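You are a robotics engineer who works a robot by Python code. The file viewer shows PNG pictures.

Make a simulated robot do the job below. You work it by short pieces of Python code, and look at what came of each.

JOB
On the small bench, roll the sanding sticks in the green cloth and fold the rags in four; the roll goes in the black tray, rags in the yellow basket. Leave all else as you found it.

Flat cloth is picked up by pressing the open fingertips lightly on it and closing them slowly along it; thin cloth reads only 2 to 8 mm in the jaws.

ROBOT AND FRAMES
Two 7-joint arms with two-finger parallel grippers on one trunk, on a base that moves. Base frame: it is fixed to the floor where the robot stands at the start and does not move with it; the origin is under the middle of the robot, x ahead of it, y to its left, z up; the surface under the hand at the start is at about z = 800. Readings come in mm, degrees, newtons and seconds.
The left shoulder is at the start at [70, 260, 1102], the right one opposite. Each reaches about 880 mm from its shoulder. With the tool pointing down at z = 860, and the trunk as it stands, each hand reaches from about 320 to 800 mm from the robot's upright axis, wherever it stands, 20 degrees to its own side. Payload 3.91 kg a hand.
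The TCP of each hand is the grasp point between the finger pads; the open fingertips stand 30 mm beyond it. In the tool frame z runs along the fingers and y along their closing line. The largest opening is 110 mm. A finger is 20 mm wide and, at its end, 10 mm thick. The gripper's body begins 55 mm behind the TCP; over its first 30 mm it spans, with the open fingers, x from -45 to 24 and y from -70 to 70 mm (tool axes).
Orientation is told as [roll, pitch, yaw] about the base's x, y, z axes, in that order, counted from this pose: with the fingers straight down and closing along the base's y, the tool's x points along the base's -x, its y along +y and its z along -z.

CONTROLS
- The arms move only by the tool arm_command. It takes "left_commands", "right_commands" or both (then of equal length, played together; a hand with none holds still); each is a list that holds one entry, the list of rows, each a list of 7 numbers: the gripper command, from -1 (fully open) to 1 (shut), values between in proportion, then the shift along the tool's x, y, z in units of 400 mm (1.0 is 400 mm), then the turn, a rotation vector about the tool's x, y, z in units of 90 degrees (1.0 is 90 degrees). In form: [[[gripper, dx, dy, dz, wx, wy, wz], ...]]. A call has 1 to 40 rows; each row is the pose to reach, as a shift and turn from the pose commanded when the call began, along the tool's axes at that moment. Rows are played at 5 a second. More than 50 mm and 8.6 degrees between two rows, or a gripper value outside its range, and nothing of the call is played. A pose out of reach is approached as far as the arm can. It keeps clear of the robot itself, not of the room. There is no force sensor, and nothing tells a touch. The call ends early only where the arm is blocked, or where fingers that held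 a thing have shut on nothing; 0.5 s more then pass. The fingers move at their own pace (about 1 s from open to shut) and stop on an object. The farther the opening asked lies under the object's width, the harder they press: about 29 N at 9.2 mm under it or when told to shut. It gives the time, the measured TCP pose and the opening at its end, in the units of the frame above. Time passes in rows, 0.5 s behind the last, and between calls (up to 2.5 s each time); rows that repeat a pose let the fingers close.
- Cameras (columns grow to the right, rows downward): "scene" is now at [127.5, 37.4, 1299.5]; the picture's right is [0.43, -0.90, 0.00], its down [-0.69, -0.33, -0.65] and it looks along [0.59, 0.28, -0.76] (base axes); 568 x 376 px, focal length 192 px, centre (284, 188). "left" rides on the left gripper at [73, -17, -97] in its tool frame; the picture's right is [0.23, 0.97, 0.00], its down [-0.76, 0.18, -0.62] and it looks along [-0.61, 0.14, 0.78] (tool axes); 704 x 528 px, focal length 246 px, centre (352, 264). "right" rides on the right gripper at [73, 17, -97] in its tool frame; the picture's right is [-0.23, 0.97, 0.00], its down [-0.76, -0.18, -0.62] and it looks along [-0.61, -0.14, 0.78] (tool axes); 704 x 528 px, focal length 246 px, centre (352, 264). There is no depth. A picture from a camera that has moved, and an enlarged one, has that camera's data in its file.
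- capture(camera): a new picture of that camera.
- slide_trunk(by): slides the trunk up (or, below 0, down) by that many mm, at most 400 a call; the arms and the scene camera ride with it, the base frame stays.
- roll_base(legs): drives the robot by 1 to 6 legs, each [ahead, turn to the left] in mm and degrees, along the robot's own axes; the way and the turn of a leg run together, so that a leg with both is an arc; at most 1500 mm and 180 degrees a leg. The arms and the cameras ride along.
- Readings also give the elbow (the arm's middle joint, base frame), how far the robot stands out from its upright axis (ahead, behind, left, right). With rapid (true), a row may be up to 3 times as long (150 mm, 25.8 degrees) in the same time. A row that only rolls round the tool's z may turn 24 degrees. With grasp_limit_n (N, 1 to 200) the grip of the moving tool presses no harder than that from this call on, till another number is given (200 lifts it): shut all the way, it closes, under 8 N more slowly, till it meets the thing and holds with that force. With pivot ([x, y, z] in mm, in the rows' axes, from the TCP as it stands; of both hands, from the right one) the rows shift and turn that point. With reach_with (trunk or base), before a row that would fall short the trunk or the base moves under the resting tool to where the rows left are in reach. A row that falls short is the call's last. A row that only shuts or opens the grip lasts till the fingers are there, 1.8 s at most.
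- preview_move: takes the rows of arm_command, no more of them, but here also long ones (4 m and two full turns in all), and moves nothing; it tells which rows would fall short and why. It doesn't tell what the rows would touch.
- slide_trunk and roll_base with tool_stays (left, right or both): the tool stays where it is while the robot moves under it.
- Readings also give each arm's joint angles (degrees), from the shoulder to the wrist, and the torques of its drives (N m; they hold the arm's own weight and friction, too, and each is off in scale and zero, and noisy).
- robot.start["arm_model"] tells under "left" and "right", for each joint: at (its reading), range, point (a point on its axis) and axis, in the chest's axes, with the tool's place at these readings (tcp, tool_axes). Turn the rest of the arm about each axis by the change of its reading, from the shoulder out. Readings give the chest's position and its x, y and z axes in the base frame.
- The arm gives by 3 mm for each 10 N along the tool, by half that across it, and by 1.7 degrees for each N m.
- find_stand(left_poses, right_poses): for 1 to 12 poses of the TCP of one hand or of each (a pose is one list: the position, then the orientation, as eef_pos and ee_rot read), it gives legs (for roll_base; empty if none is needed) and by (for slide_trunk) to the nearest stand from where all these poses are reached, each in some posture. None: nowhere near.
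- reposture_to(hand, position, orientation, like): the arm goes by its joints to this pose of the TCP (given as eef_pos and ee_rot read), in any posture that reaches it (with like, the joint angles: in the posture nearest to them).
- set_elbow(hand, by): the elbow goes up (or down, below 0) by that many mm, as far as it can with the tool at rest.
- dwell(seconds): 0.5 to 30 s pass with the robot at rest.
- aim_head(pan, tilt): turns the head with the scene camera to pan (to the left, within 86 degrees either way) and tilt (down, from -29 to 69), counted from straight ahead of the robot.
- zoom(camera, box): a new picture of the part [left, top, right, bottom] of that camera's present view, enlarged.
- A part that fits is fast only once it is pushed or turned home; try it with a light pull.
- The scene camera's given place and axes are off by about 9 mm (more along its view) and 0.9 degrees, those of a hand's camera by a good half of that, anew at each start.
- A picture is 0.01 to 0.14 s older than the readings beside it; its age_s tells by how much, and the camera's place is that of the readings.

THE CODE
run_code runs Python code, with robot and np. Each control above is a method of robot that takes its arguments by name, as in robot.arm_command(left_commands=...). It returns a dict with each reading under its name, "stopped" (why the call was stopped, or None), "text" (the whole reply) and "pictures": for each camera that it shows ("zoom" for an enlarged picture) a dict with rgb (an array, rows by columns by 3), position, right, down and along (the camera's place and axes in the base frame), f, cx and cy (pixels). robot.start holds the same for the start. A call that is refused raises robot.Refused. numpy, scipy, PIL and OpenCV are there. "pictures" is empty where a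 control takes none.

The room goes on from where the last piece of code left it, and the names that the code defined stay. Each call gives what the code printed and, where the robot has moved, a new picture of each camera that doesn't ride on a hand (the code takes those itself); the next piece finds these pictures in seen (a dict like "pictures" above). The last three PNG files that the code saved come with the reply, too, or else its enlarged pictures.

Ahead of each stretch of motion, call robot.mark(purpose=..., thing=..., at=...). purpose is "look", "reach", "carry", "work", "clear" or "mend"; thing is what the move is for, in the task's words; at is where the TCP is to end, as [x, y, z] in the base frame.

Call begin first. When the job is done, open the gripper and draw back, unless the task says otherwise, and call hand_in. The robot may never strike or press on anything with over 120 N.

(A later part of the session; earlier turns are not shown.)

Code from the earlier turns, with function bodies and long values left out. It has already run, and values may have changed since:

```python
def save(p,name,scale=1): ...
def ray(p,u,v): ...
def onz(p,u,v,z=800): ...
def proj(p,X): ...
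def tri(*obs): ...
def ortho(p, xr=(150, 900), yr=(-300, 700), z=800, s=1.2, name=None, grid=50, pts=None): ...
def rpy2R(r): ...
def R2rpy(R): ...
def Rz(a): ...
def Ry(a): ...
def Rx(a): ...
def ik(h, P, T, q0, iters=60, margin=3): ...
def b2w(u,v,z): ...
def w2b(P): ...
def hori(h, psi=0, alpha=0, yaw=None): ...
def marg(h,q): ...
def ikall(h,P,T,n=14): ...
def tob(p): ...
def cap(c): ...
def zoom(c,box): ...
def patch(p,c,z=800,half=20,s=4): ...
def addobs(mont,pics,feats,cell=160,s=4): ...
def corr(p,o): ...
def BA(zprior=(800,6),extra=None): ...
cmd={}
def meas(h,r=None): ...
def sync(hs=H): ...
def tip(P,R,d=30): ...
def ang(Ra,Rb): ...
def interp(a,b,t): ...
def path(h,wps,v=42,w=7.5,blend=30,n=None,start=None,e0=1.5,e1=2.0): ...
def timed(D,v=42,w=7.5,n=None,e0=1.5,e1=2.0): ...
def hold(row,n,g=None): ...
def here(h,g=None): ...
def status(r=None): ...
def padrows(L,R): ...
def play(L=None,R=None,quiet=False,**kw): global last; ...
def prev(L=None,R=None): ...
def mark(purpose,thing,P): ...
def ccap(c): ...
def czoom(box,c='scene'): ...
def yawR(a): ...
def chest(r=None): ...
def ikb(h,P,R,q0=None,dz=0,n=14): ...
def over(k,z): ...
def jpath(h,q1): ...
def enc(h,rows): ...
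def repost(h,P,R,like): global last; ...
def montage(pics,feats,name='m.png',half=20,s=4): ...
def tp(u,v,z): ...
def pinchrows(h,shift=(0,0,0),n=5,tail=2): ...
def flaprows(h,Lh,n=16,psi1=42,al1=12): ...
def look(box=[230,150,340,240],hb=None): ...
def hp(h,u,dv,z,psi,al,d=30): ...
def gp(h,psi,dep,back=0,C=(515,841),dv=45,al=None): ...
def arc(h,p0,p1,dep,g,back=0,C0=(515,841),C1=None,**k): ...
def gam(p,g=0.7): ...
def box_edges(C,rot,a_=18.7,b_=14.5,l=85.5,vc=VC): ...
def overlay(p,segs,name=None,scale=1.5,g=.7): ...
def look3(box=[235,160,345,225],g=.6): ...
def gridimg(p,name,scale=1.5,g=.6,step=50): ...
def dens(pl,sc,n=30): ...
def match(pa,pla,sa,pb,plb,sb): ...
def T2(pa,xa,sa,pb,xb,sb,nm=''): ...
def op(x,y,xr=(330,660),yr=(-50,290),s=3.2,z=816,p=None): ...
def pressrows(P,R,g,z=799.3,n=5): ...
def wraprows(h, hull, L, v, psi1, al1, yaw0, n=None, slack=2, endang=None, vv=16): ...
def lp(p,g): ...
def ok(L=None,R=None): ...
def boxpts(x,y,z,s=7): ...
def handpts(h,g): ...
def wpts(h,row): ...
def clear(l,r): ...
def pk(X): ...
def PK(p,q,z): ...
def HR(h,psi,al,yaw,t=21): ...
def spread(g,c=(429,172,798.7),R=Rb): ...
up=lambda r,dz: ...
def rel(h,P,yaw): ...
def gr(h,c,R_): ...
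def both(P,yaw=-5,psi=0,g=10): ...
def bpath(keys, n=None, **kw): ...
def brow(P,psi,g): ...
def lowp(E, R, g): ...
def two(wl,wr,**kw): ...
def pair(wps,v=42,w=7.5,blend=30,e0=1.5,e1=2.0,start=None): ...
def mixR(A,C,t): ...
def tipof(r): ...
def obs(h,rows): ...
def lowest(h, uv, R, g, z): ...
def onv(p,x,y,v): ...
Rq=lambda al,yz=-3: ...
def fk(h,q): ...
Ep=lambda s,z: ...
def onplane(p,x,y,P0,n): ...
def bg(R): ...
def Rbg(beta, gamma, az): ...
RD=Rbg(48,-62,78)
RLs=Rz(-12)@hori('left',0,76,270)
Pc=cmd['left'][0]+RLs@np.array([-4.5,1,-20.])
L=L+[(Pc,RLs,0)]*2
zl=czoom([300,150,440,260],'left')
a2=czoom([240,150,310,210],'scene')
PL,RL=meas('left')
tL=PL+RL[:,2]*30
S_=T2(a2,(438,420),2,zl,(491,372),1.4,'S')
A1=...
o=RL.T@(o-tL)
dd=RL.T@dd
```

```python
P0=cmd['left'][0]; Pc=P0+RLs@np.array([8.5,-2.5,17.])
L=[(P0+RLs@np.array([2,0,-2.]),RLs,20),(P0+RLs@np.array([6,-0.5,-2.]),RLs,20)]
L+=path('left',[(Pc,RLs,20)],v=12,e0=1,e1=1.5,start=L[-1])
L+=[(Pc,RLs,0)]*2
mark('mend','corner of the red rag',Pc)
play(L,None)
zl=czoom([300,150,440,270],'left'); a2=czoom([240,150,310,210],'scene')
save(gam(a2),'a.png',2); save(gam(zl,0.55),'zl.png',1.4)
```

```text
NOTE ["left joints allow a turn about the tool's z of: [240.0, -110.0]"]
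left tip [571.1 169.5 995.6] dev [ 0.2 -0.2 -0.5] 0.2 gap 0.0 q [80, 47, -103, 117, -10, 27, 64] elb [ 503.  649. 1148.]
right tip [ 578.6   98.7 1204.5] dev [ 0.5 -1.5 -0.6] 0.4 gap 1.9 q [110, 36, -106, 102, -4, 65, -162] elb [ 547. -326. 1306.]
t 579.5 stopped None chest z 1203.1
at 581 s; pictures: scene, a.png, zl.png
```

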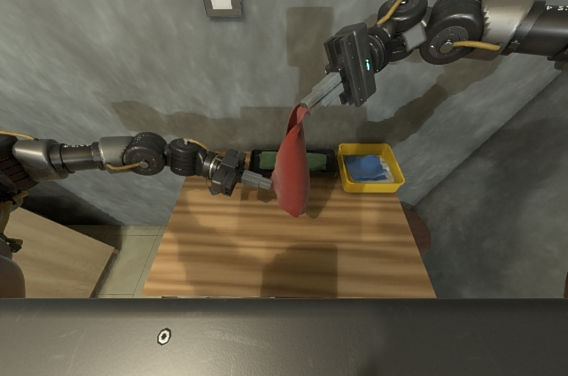

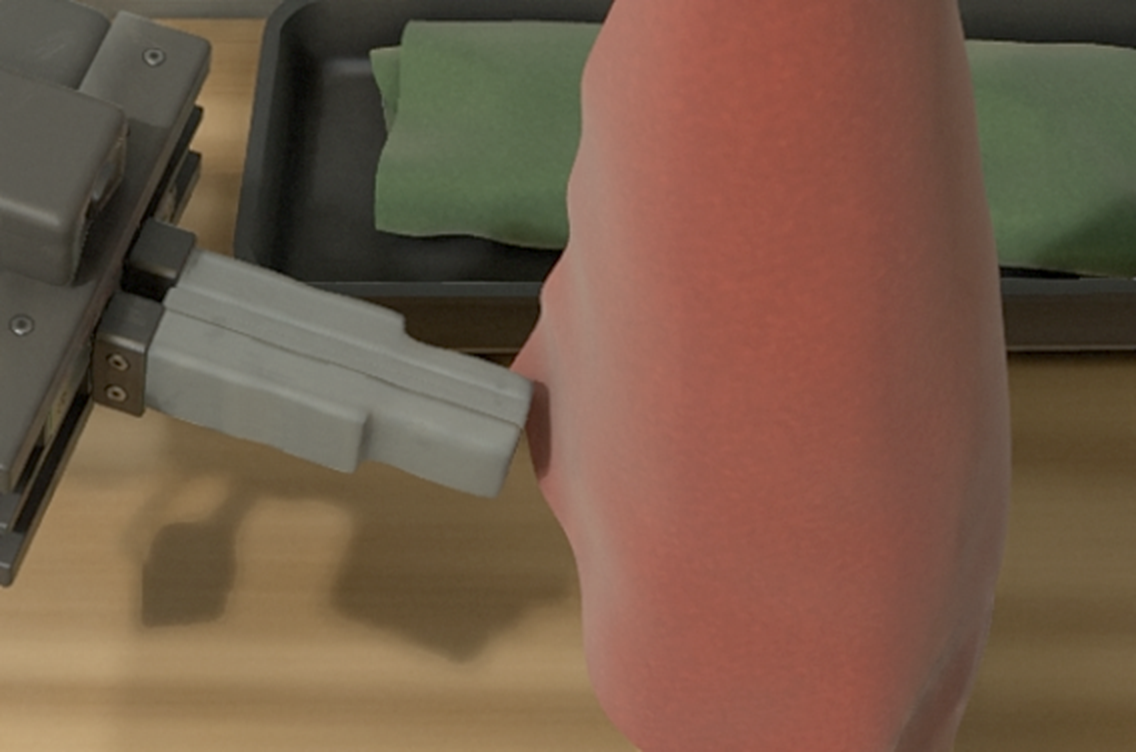

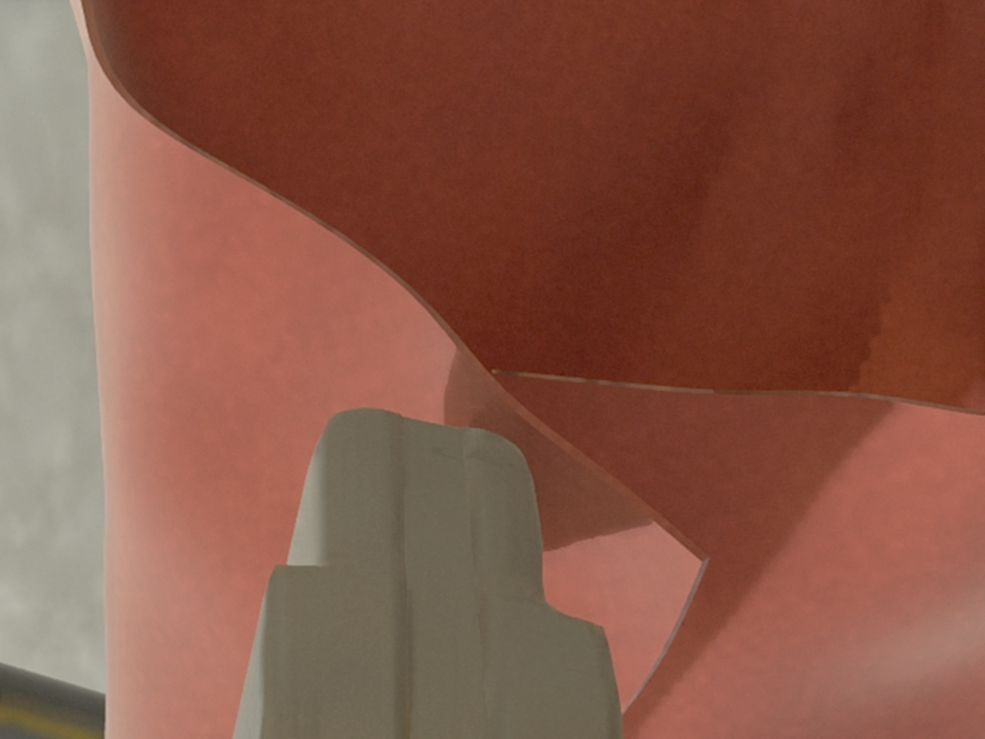

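```python
zl=czoom([270,120,500,300],'left'); a2=czoom([245,115,320,200],'scene')
save(gam(a2),'a.png',2.2); save(gam(zl,0.55),'zl.png',1.6)
```

```text
at 581 s; pictures: a.png, zl.png
```

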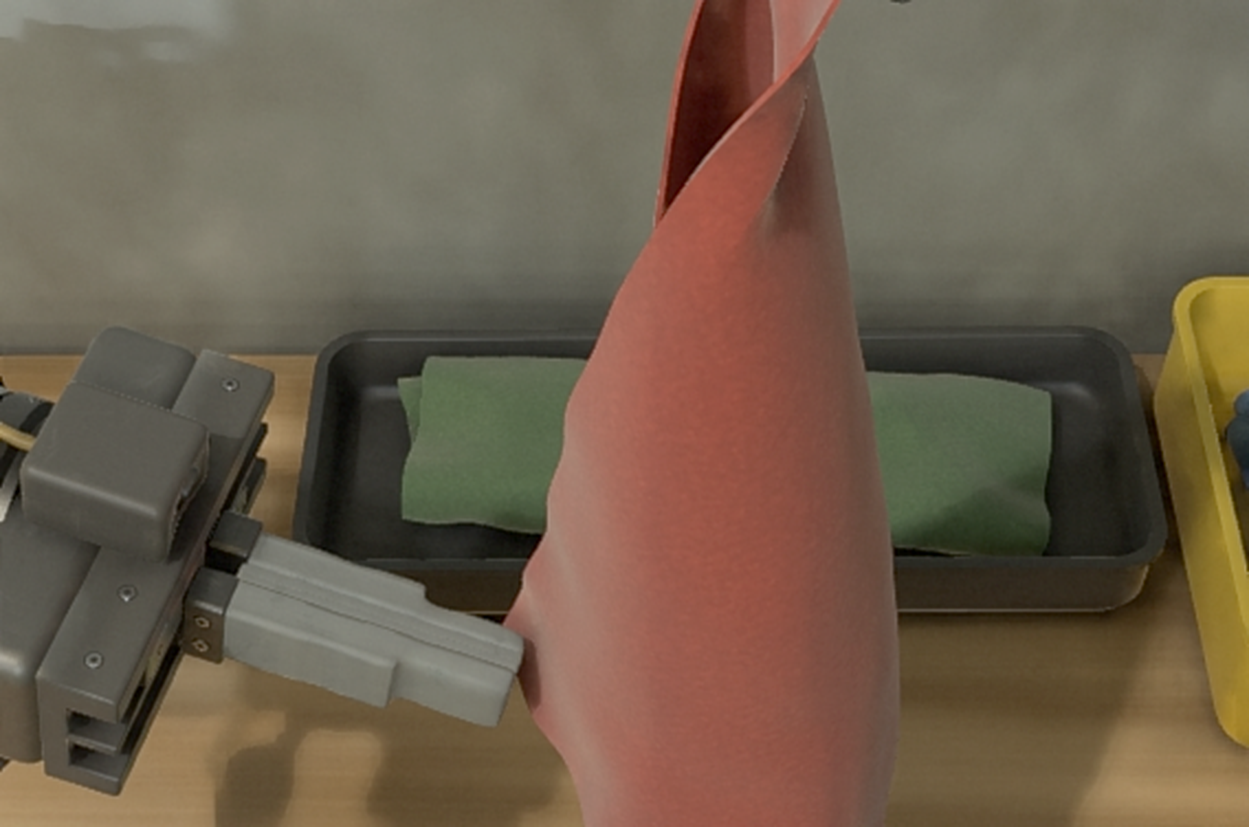

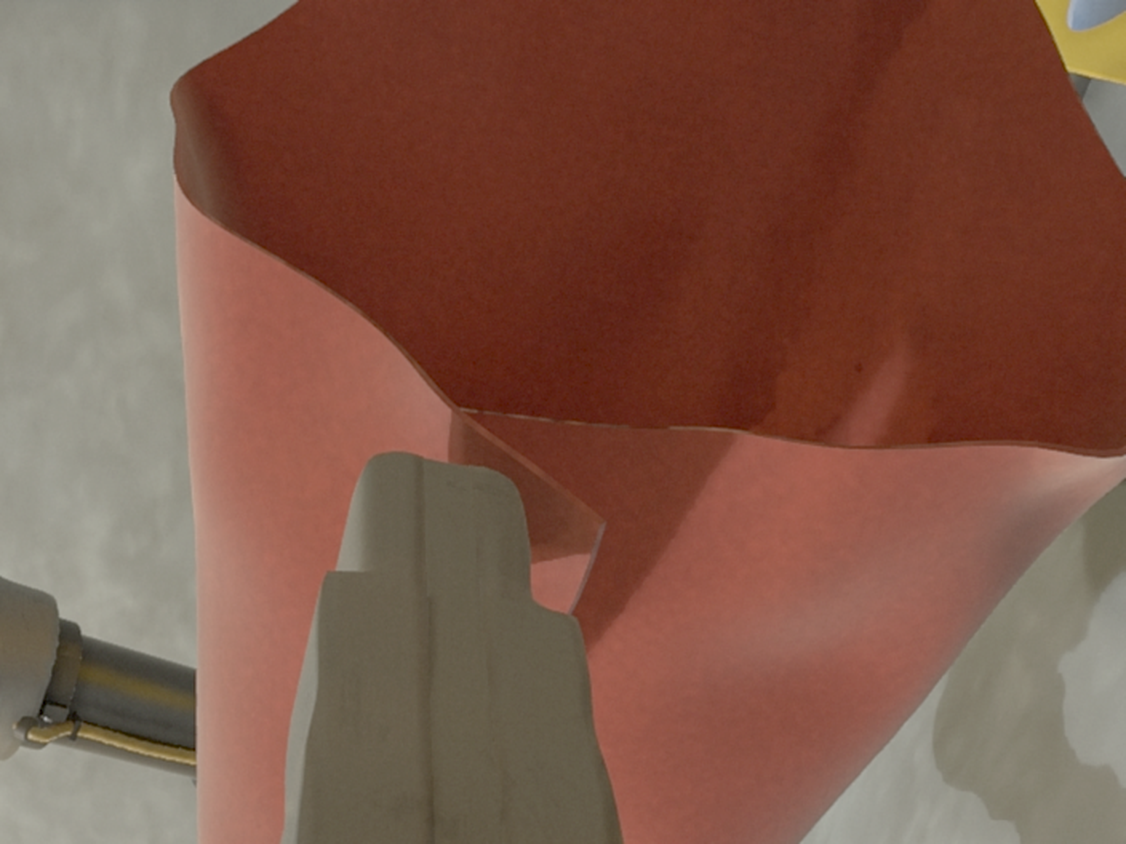

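```python
RLt=Rz(-33)@hori('left',0,78,270); print(RLt[:,2].round(2))
Rm=mixR(RLs,RLt,0.3)
L=path('left',[(tip((578,203,1003),Rm),Rm,0),(tip((608,213,1006),RLt),RLt,28)],v=24,w=7,blend=15)
ok(L,None); print(obs('left',L))
mark('mend','corner of the red rag',L[-1][0])
play(L,None)
```

```text
[-0.53 -0.82 -0.21]
6 rows: every row is in reach
{'tray': 124.6, 'bench': 131.8, 'wall': 65.2, 'rwall': 846.2, 'bk_front': 293.1, 'bk_back': 382.9, 'bk_left': 293.1, 'bk_right': 470.6}
NOTE ["left joints allow a turn about the tool's z of: [250.0, -150.0]"]
left tip [ 607.4  213.  1005.7] dev [-0.4 -0.1 -0.3] 0.3 gap 28.0 q [87, 38, -108, 94, -16, 64, 55] elb [ 542.  607. 1178.]
right tip [ 578.5   98.6 1204.6] dev [ 0.4 -1.5 -0.5] 0.4 gap 1.9 q [110, 36, -106, 102, -4, 65, -161] elb [ 547. -326. 1305.]
t 583.0 stopped None chest z 1202.1
at 583 s; pictures: scene
```

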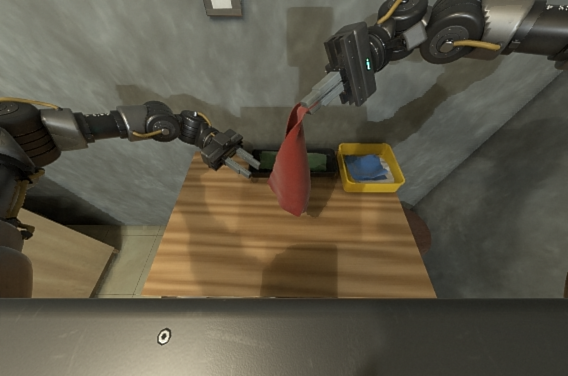

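```python
zl=czoom([250,110,480,290],'left'); a2=czoom([240,135,310,205],'scene')
save(gam(a2),'a.png',2.2); save(gam(zl,0.55),'zl.png',1.6)
```

```text
at 585 s; pictures: a.png, zl.png
```

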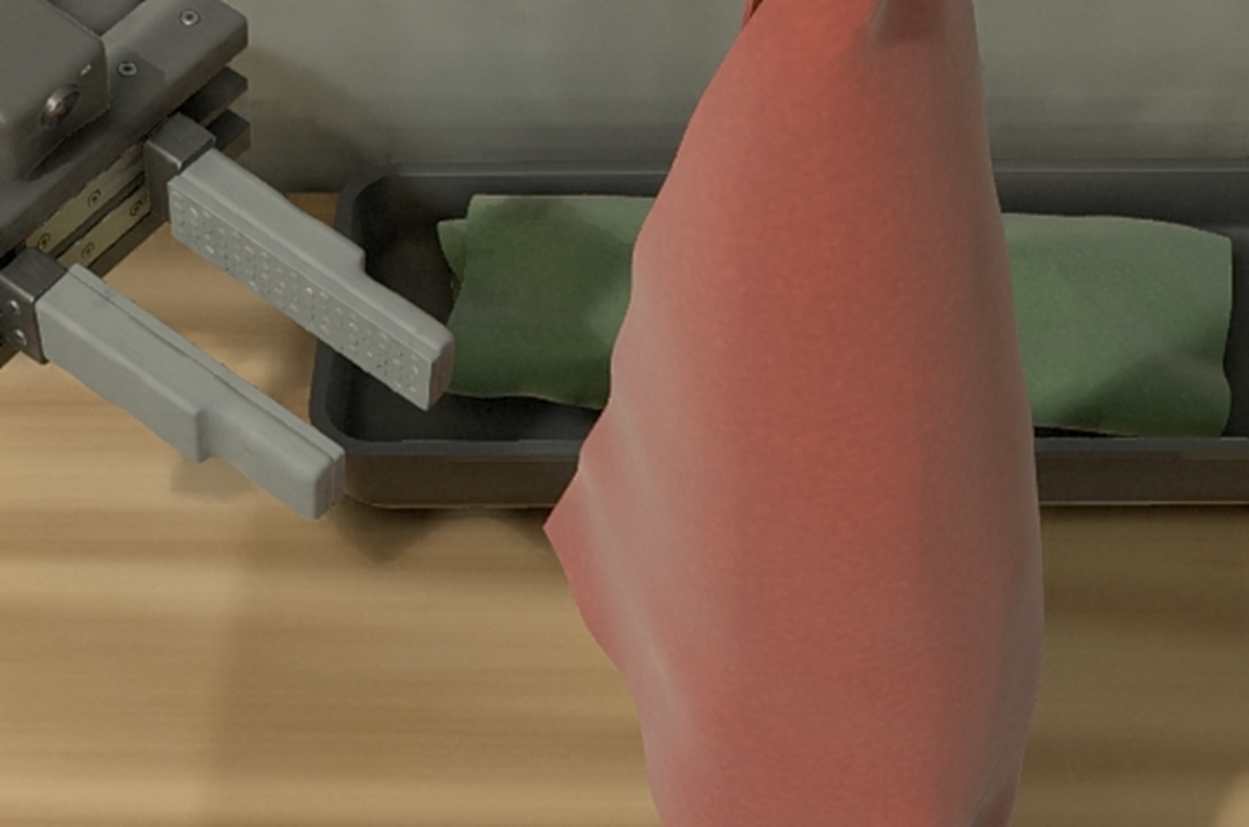

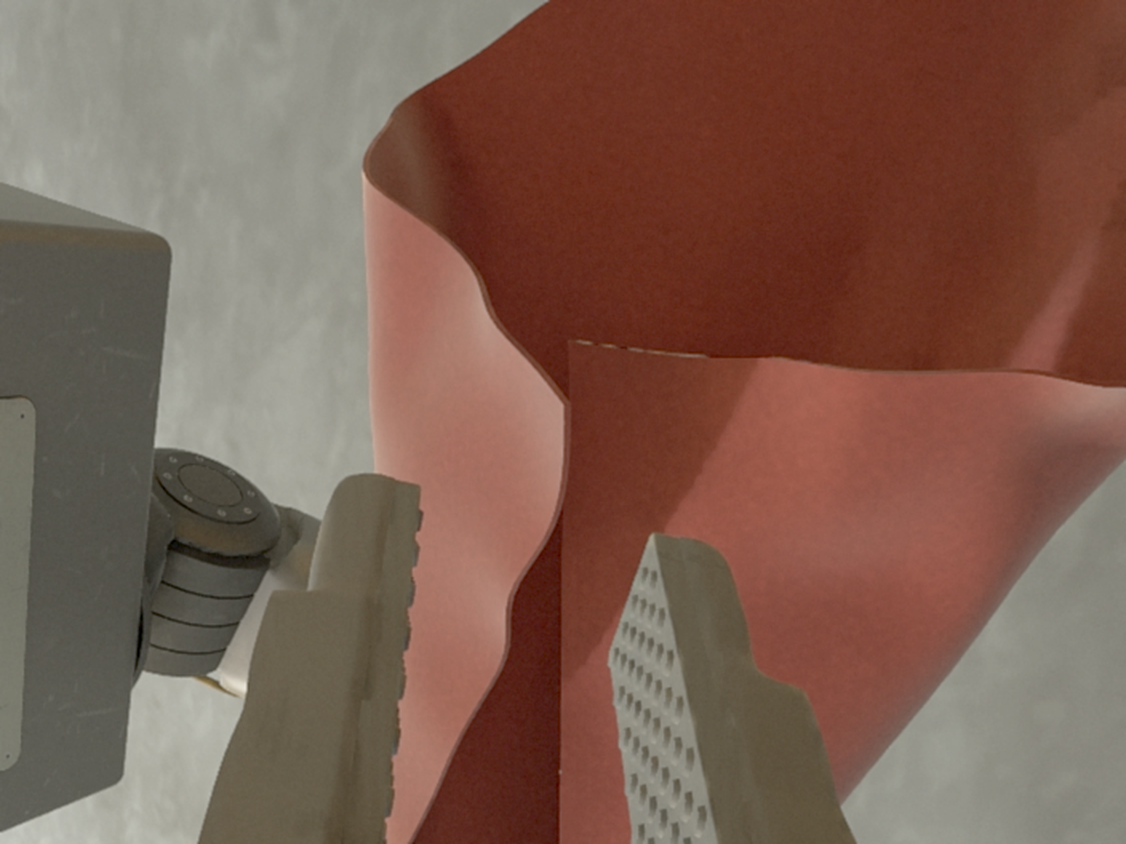

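```python
PL,RL=meas('left'); tL=PL+RL[:,2]*30
S_=T2(a2,(544,527),2.2,zl,(567,404),1.6,'S'); print((RL.T@(S_-tL)).round(1))
A1=match(a2,[(565,570),(585,615),(618,668),(632,720)],2.2,zl,[(567,404),(535,365),(497,320),(480,278),(450,242),(400,205),(366,175)],1.6)
print(((A1-tL)@RL).round(1))
A2=match(a2,[(562,497),(579,470)],2.2,zl,[(567,404),(565,470),(553,528),(520,585),(508,640)],1.6)
print(((A2-tL)@RL).round(1))
o,dd=ray(zl,569/1.6,341/1.6); o=RL.T@(o-tL); dd=RL.T@dd
print('P',[(o+dd*(z-o[2])/dd[2]).round(1).tolist() for z in (50,60,70,80)], [(tL+RL@(o+dd*(z-o[2])/dd[2])).round().tolist() for z in (50,60,70,80)])
```

```text
S [592.8 179.6 990.7] 0.3
[ 7.3  6.1 38.3]
(np.float64(565.0), np.float64(570.0)) [583.6 174.5 987.7] 0.1 (537, 368)
(np.float64(585.0), np.float64(615.0)) [573.9 169.8 984.3] 0.1 (505, 329)
(np.float64(618.0), np.float64(668.0)) [563.4 162.3 979. ] 0.0 (481, 281)
(np.float64(632.0), np.float64(720.0)) [552.8 159.  974.4] 0.1 (445, 238)
[[  8.3   1.2  48. ]
 [  9.7  -4.3  57.8]
 [ 12.4  -8.9  70.6]
 [ 15.1 -16.   79.9]]
(np.float64(562.0), np.float64(497.0)) [ 592.8  174.7 1002. ] 0.0 (564, 474)
(np.float64(579.0000000000001), np.float64(470.0)) [ 590.9  170.1 1014. ] 0.0 (549, 536)
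[[ -4.7   8.8  39.9]
 [-17.4   9.7  42.3]]
P [[12.9, 5.3, 50.0], [9.5, 6.8, 60.0], [6.0, 8.3, 70.0], [2.6, 9.8, 80.0]] [[587.0, 171.0, 983.0], [582.0, 162.0, 984.0], [577.0, 152.0, 985.0], [573.0, 143.0, 987.0]]
at 585 s; pictures: none, as the robot has not moved
```

```python
Pc=cmd['left'][0]+RLt@np.array([-2,2.5,57.])
L=path('left',[(Pc,RLt,28)],v=20,e0=1.5,e1=2)
L+=[(Pc,RLt,0)]*2
ok(L,None)
mark('mend','corner of the red rag',Pc)
play(L,None)
zl=czoom([300,150,440,270],'left'); a2=czoom([240,150,310,210],'scene')
save(gam(a2),'a.png',2); save(gam(zl,0.55),'zl.png',1.4)
```

```text
7 rows: every row is in reach
NOTE ["left joints allow a turn about the tool's z of: [250.0, -130.0]"]
left tip [579.3 164.4 995.9] dev [-0.1 -0.2 -0.2] 0.2 gap 1.9 q [84, 35, -106, 99, -16, 55, 57] elb [ 551.  589. 1160.]
right tip [ 578.7   98.6 1204.5] dev [ 0.6 -1.6 -0.6] 0.4 gap 1.9 q [110, 36, -106, 102, -4, 65, -161] elb [ 547. -326. 1305.]
t 587.0 stopped None chest z 1202.1
at 588 s; pictures: scene, a.png, zl.png
```

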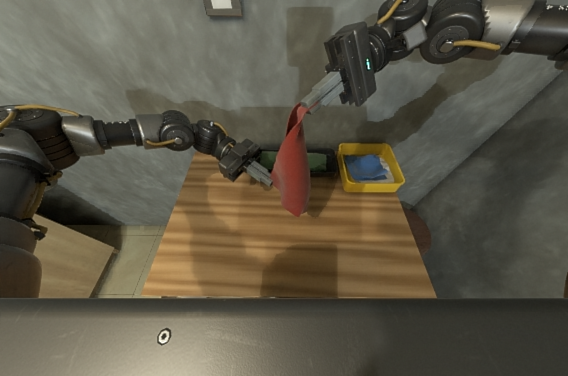

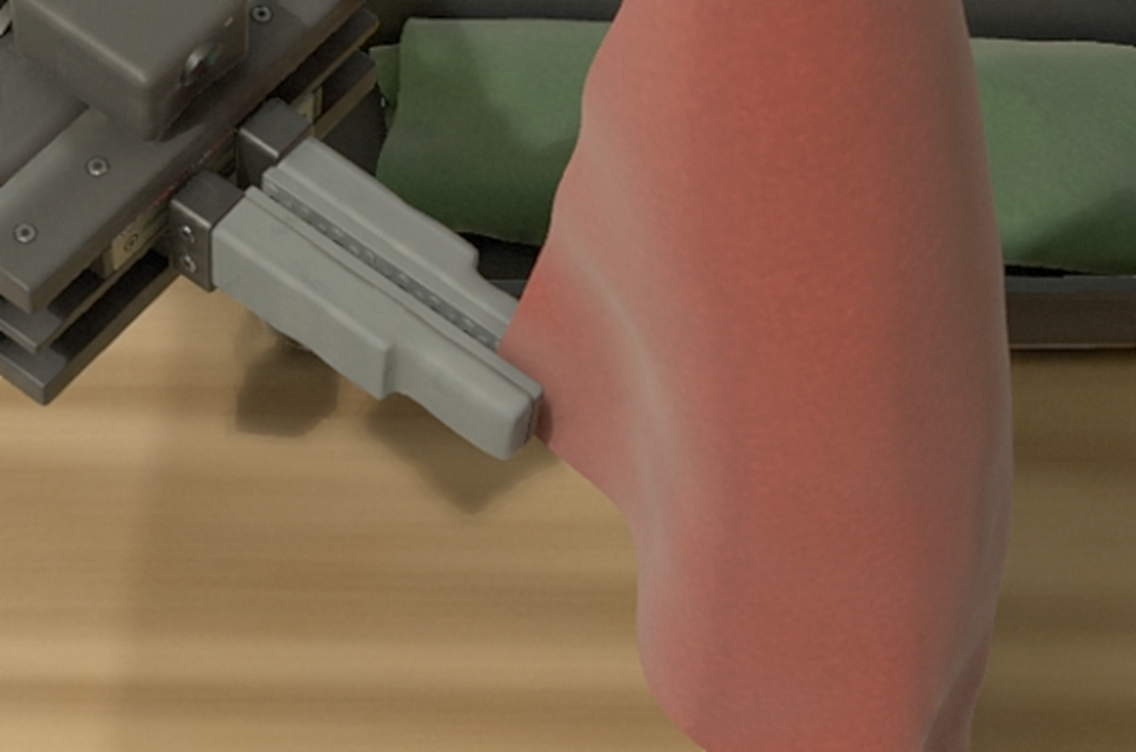

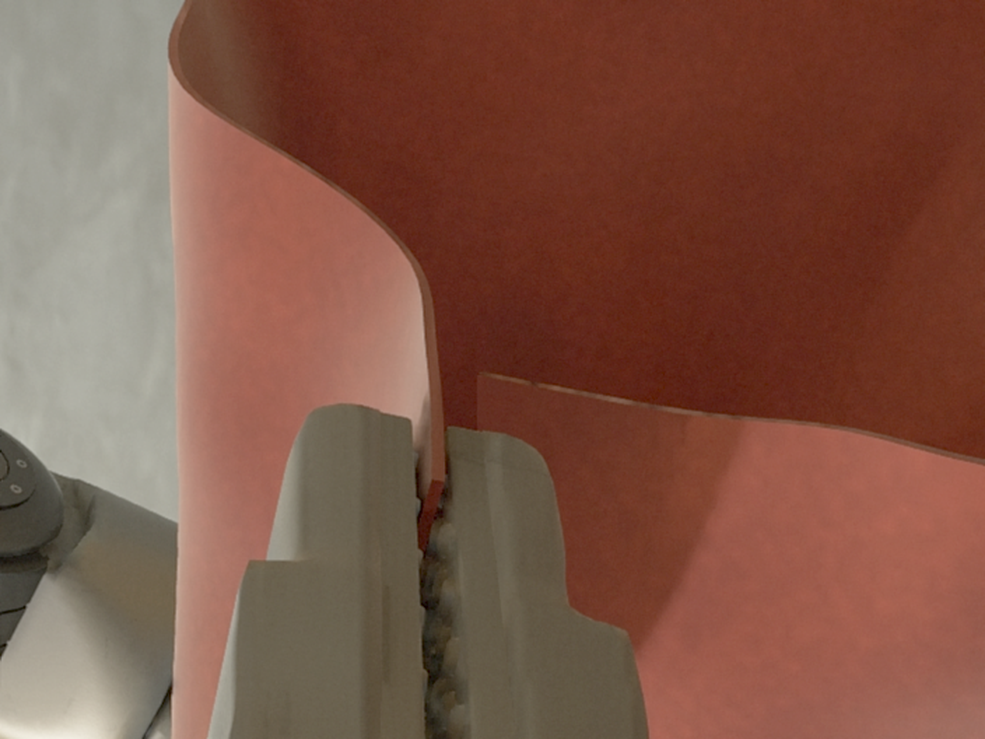

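```python
PR,RR=meas('right'); tR=PR+RR[:,2]*30
Qc=tR+RR@np.array([10.5,0,-18.]); pl=np.array([Qc,(562.2,96.3,1210.5),(562.5,104.5,1200.2),(560.6,111,1192.5),(557.7,126,1176),(559,140,1146),(564,151,1111),(571,160,1077),(580,166,1035),(588,173,990.5)])
print(Qc.round(),np.linalg.norm(np.diff(pl,axis=0),axis=1).sum())
RLc=hori('left',14,17,270); RRc=Rz(-8)@hori('right',14,70,270)
RLm=mixR(RLt,RLc,0.6); RRm=mixR(RD,RRc,0.65)
wps=[((598,175,1095),RLm,(596,-25,1175),RRm),((610,40,1115),RLc,(610,-186,1120),RRc),((618,-53,1078),RLc,(618,-279,1078),RRc)]
L,R=pair(wps,v=36,w=7,blend=60,e1=4)
print([round(float(np.linalg.norm(tipof(x)-tipof(y)))) for x,y in zip(L,R)])
ok(L,R); print(min(clear(x,y) for x,y in zip(L,R)),obs('right',R),obs('left',L))
st={'left':L[-1],'right':R[-1]}
RLe=hori('left',24,19,270); RRe=Rz(-5)@hori('right',30,78,270)
lay=[((592,-53,1030),RLc,(592,-279,1030),RRc),((492,-53,935),RLc,(492,-279,935),RRc),((545,-53,900),RLc,(545,-279,900),RRc),((580,-53,850),RLe,(580,-279,850),RRe),((614,-53,813),RLe,(614,-279,816),RRe)]
L2,R2=pair(lay,start=st)
ok(L+L2,R+R2); print(obs('right',R2),obs('left',L2))
```

```text
[ 581.   80. 1214.] 266.2698217866808
[216, 210, 204, 200, 197, 196, 196, 198, 201, 205, 210, 214, 216, 218, 221, 224, 226, 226, 226, 226, 226]
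21 rows: every row is in reach
174.12543046556667 {'tray': 325.8, 'bench': 266.3, 'wall': 76.3, 'rwall': 67.7, 'bk_front': 212.1, 'bk_back': 301.3, 'bk_left': 275.5, 'bk_right': 212.1} {'tray': 128.5, 'bench': 131.8, 'wall': 95.1, 'rwall': 601.9, 'bk_front': 219.5, 'bk_back': 325.0, 'bk_left': 219.5, 'bk_right': 303.1}
32 rows: every row is in reach
{'tray': 239.6, 'bench': 7.3, 'wall': 192.6, 'rwall': 62.0, 'bk_front': 43.1, 'bk_back': 201.0, 'bk_left': 201.3, 'bk_right': 43.1} {'tray': 38.4, 'bench': 5.7, 'wall': 104.2, 'rwall': 601.9, 'bk_front': 27.7, 'bk_back': 151.1, 'bk_left': 22.8, 'bk_right': 200.9}
at 588 s; pictures: scene
```

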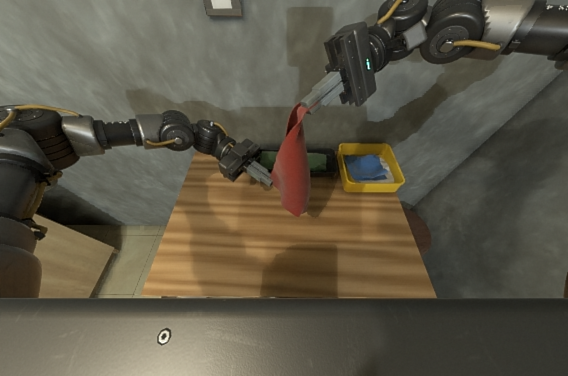

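```python
wps=[((598,175,1095),RLm,(596,-25,1175),RRm),((608,42,1115),RLc,(608,-186,1120),RRc),((618,-48,1076),RLc,(618,-279,1078),RRc)]
L,R=pair(wps,v=36,w=7,blend=60,e1=4)
ok(L,R)
mark('work','red rag',R[-1][0])
play(L,R)
```

```text
21 rows: every row is in reach
NOTE ["left joints allow a turn about the tool's z of: [110.0, -80.0]", "right joints allow a turn about the tool's z of: [310.0, -50.0]"]
left tip [ 617.1  -48.6 1075.4] dev [-0.9 -0.5 -0.6] 0.4 gap 1.9 q [119, -16, -108, 70, -51, 48, 104] elb [ 548.  265. 1369.]
right tip [ 617.9 -280.4 1076. ] dev [-0.2 -1.4 -2.1] 0.3 gap 1.9 q [111, 81, -114, 90, -51, 70, -126] elb [ 327. -499. 1221.]
t 592.4 stopped None chest z 1201.8
at 593 s; pictures: scene
```

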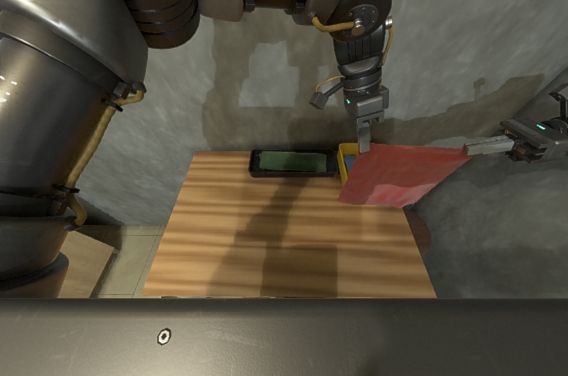

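```python
a=czoom([335,120,480,235],'scene'); l=ccap('left'); r=ccap('right')
save(gam(a),'a.png',2.3); save(gam(l),'l.png',1.5); save(gam(r),'r.png',1.5)
```

```text
at 593 s; pictures: a.png, l.png, r.png
```

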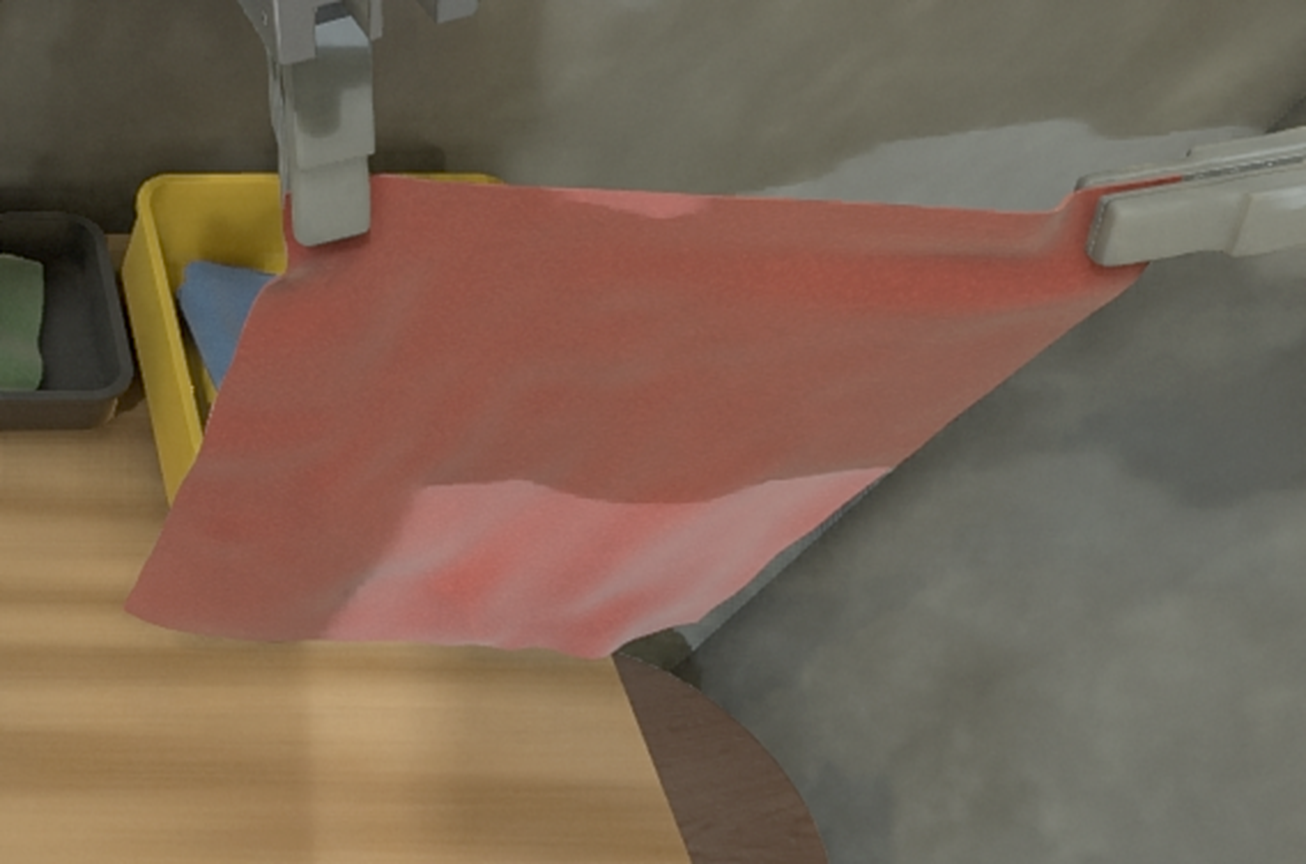

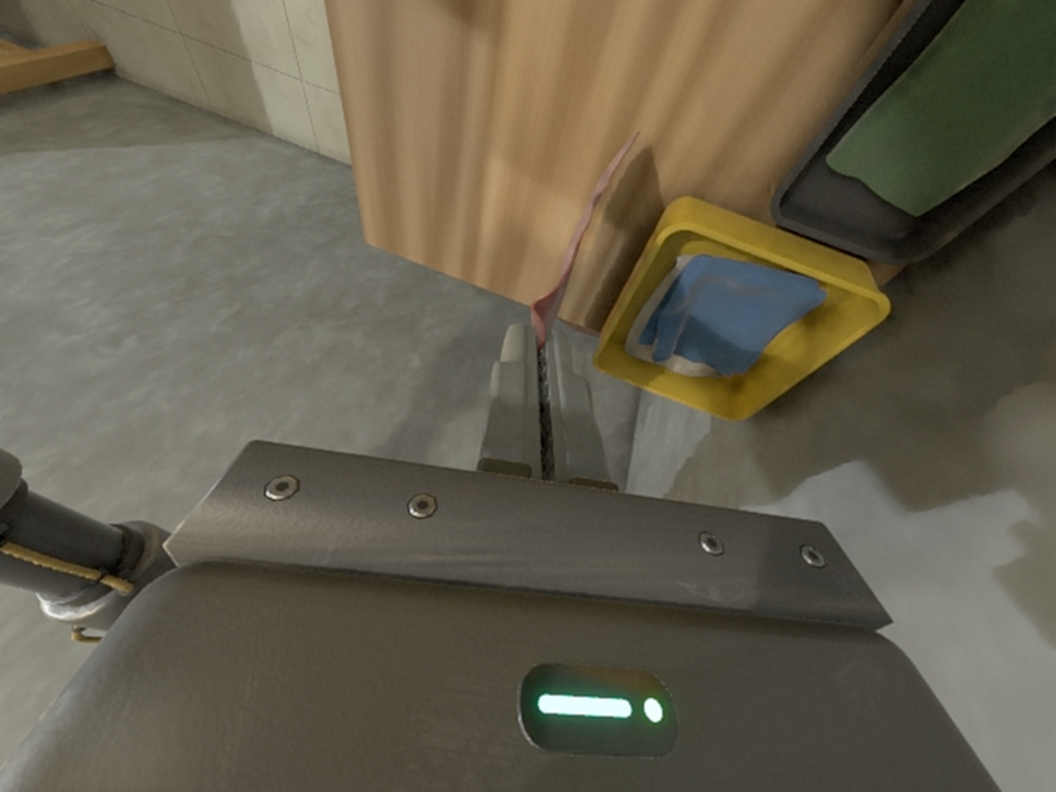

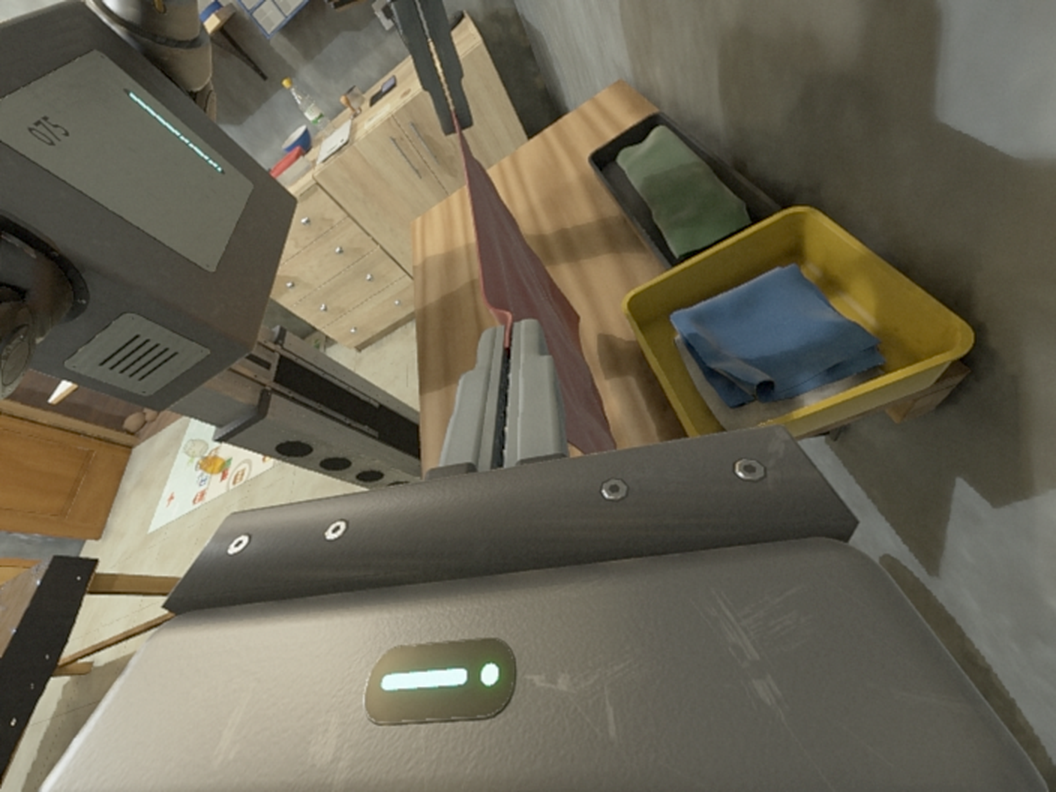

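```python
BL=T2(a,(125,607),2.3,l,(638,131),1.5,'BL a/l');T2(a,(125,607),2.3,r,(580,318),1.5,'BL a/r')
def onu(p,x,y,u): o,d=ray(p,x,y);return o+d*(u-o[0])/d[0]
for xy in [(697,622),(600,658),(480,644),(250,640),(1140,275),(1182,178),(1075,200),(700,195),(375,175),(287,195),(890,468)]:
    print(xy,[onu(a,xy[0]/2.3,xy[1]/2.3,u).round().tolist() for u in (610,620,630)])
```

```text
BL a/l [626.3 -40.8 830.4] 0.8
BL a/r [627.8 -42.6 827.5] 0.3
(697, 622) [[610.0, -281.0, 849.0], [620.0, -294.0, 833.0], [630.0, -307.0, 816.0]]
(600, 658) [[610.0, -255.0, 817.0], [620.0, -267.0, 799.0], [630.0, -279.0, 781.0]]
(480, 644) [[610.0, -197.0, 829.0], [620.0, -207.0, 811.0], [630.0, -217.0, 793.0]]
(250, 640) [[610.0, -95.0, 830.0], [620.0, -102.0, 813.0], [630.0, -109.0, 795.0]]
(1140, 275) [[610.0, -302.0, 1063.0], [620.0, -315.0, 1052.0], [630.0, -329.0, 1042.0]]
(1182, 178) [[610.0, -283.0, 1102.0], [620.0, -295.0, 1093.0], [630.0, -308.0, 1084.0]]
(1075, 200) [[610.0, -259.0, 1094.0], [620.0, -271.0, 1084.0], [630.0, -283.0, 1075.0]]
(700, 195) [[610.0, -149.0, 1095.0], [620.0, -158.0, 1086.0], [630.0, -167.0, 1076.0]]
(375, 175) [[610.0, -52.0, 1102.0], [620.0, -58.0, 1093.0], [630.0, -63.0, 1084.0]]
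(287, 195) [[610.0, -29.0, 1094.0], [620.0, -34.0, 1085.0], [630.0, -39.0, 1076.0]]
(890, 468) [[610.0, -291.0, 962.0], [620.0, -304.0, 948.0], [630.0, -317.0, 935.0]]
at 593 s; pictures: none, as the robot has not moved
```

```python
vl,vr=-47,-276.5
RLe=hori('left',22,19,270); RRe=Rz(-6)@hori('right',24,76,270)
lay=[((620,vl,1053),RLc,(620,vr,1055),RRc),((592,vl,1020),RLc,(592,vr,1022),RRc),((492,vl,927),RLc,(492,vr,929),RRc),((545,vl,894),RLc,(545,vr,896),RRc),((578,vl,852),RLe,(578,vr,855),RRe)]
L,R=pair(lay,v=24,w=6,blend=[12,20,30,25,20],e1=2.5)
ok(L,R); print(obs('right',R),obs('left',L))
mark('work','red rag',R[-1][0])
play(L,R)
a=czoom([320,170,450,270],'scene'); l=ccap('left'); r=ccap('right')
save(gam(a),'a.png',2.3); save(gam(l),'l.png',1.5); save(gam(r),'r.png',1.5)
```

```text
15 rows: every row is in reach
{'tray': 258.2, 'bench': 42.1, 'wall': 204.1, 'rwall': 65.2, 'bk_front': 76.3, 'bk_back': 234.2, 'bk_left': 210.0, 'bk_right': 76.3} {'tray': 93.4, 'bench': 44.9, 'wall': 147.4, 'rwall': 607.2, 'bk_front': 55.7, 'bk_back': 201.9, 'bk_left': 55.7, 'bk_right': 220.7}
NOTE ["left joints allow a turn about the tool's z of: [290.0, -90.0]", "right joints allow a turn about the tool's z of: [350.0, -120.0]"]
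left tip [577.8 -47.7 851.2] dev [-0.2 -0.7 -0.8] 0.3 gap 1.9 q [94, -17, -118, 72, -40, 32, 102] elb [ 588.  261. 1211.]
right tip [ 576.7 -276.5  853.2] dev [-1.3  0.  -1.9] 0.3 gap 1.9 q [66, 72, -115, 77, -2, 77, -115] elb [ 368. -479. 1132.]
t 596.8 stopped None chest z 1202.7
at 597 s; pictures: scene, a.png, l.png, r.png
```

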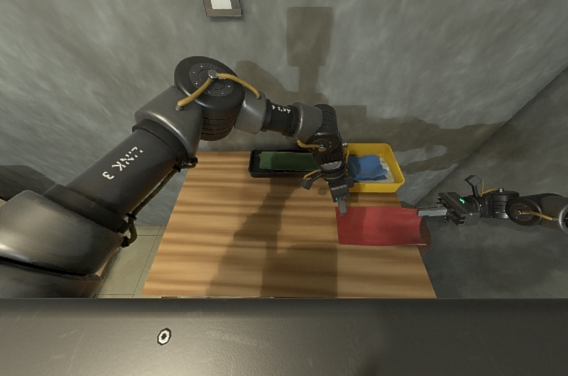

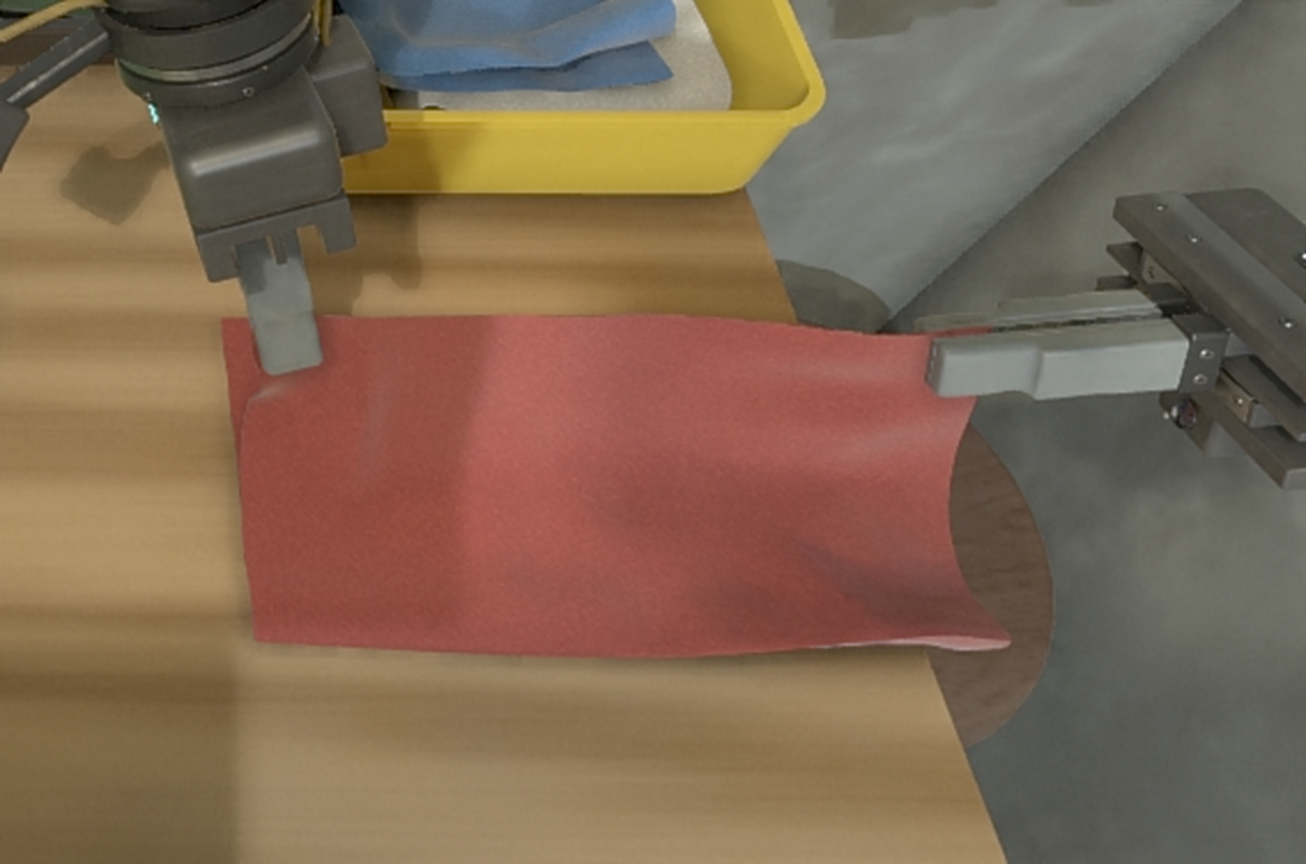

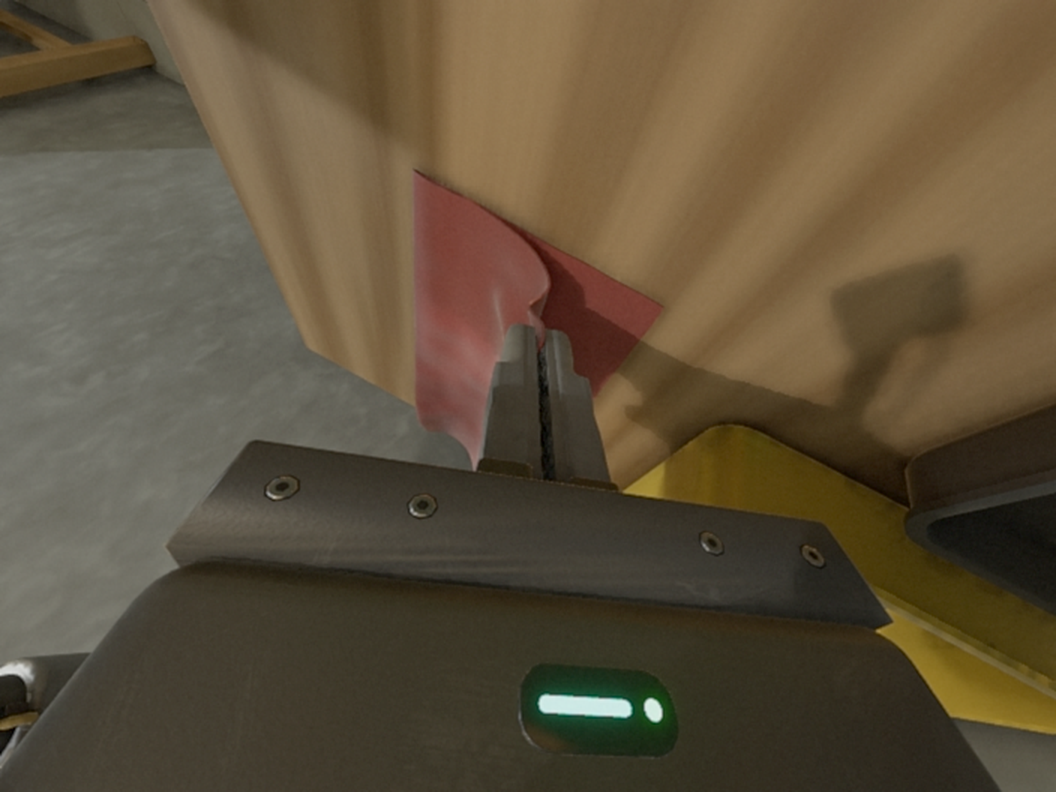

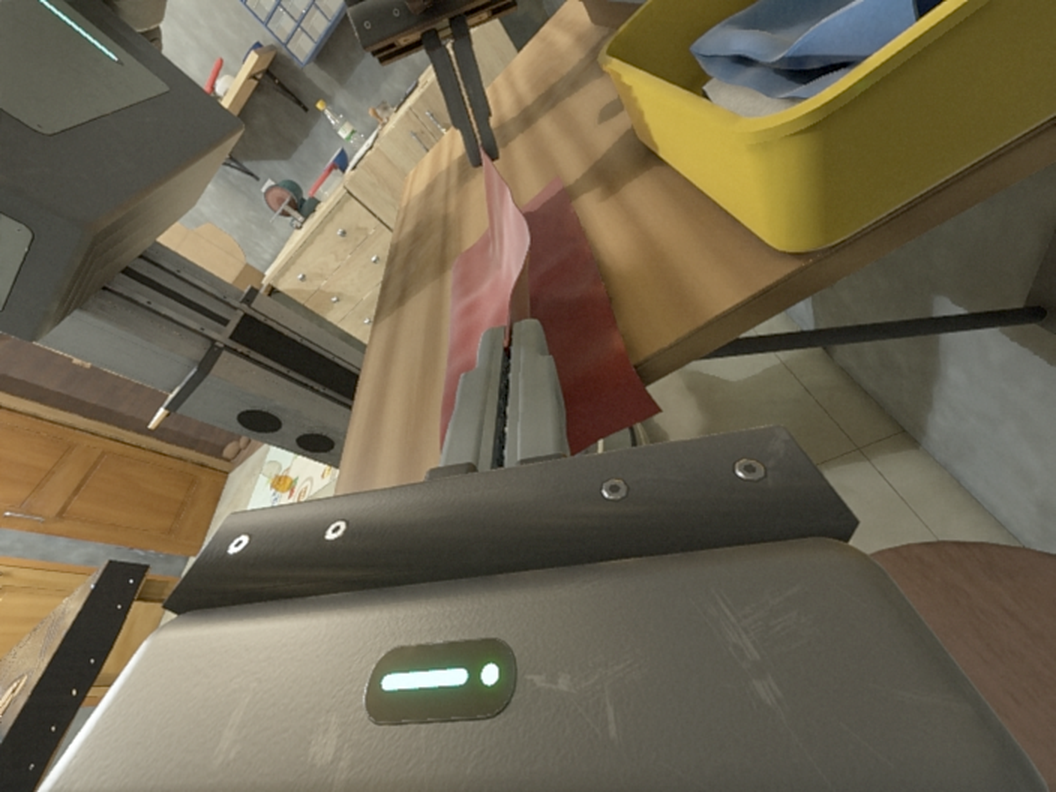

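```python
print('FL',onz(a,222/2.3,319/2.3,802).round(1),onz(l,663/1.5,307/1.5,802).round(1),onz(r,560/1.5,178/1.5,802).round(1))
print('far edge',[onz(r,x/1.5,y/1.5,802).round().tolist() for x,y in [(585,235),(605,290),(622,338),(635,368)]])
print('FR',[onz(r,661/1.5,411/1.5,z).round().tolist() for z in (802,797,792)])
print('fold',[onz(a,x/2.3,y/2.3,z).round().tolist() for x,y,z in [(255,640,804),(500,655,806),(700,656,806),(900,645,806),(1010,643,800)]],onz(l,415/1.5,170/1.5,804).round())
```

```text
FL [618.8 -39.5 802. ] [618.7 -38.7 802. ] [619.1 -40.3 802. ]
far edge [[615.0, -146.0, 802.0], [611.0, -211.0, 802.0], [608.0, -252.0, 802.0], [607.0, -274.0, 802.0]]
FR [[609.0, -302.0, 802.0], [609.0, -299.0, 797.0], [608.0, -295.0, 792.0]]
fold [[487.0, -33.0, 804.0], [482.0, -118.0, 806.0], [482.0, -189.0, 806.0], [487.0, -261.0, 806.0], [490.0, -304.0, 800.0]] [489. -32. 804.]
at 597 s; pictures: none, as the robot has not moved
```

```python
RLe=Rz(-3)@hori('left',24,19,270); RRe2=Rz(-3)@hori('right',0,81,208)
print(ang(cmd['right'][1],RRe2))
RRm=mixR(cmd['right'][1],RRe2,0.6)
L,R=pair([((594,-49,830),RLe,(594,-278.5,835),RRm),((603.5,-50,814),RLe,(604.5,-279.5,818),RRe2)],v=14,w=7,blend=12,e0=1,e1=2)
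ok(L,R); print(obs('right',R),obs('left',L))
mark('work','red rag',R[-1][0])
play(L,R)
a=czoom([320,170,450,270],'scene'); l=ccap('left'); r=ccap('right')
save(gam(a),'a.png',2.3); save(gam(l),'l.png',1.5); save(gam(r),'r.png',1.5)
```

```text
38.15388439690374
7 rows: every row is in reach
{'tray': 246.7, 'bench': 8.1, 'wall': 191.2, 'rwall': 61.4, 'bk_front': 55.1, 'bk_back': 205.2, 'bk_left': 205.9, 'bk_right': 55.1} {'tray': 45.9, 'bench': 6.7, 'wall': 109.6, 'rwall': 605.3, 'bk_front': 24.4, 'bk_back': 159.4, 'bk_left': 20.9, 'bk_right': 201.5}
NOTE ["left joints allow a turn about the tool's z of: [280.0, -100.0]", "right joints allow a turn about the tool's z of: [250.0, -160.0]"]
left tip [603.3 -51.1 814.2] dev [-0.4 -1.   0.3] 0.4 gap 1.9 q [89, -22, -126, 56, -39, 42, 94] elb [ 574.  230. 1178.]
right tip [ 603.  -279.4  816. ] dev [-1.6  0.  -2.2] 0.3 gap 1.9 q [49, 65, -94, 63, -12, 83, -85] elb [ 384. -457. 1077.]
t 598.5 stopped None chest z 1202.7
at 599 s; pictures: scene, a.png, l.png, r.png
```

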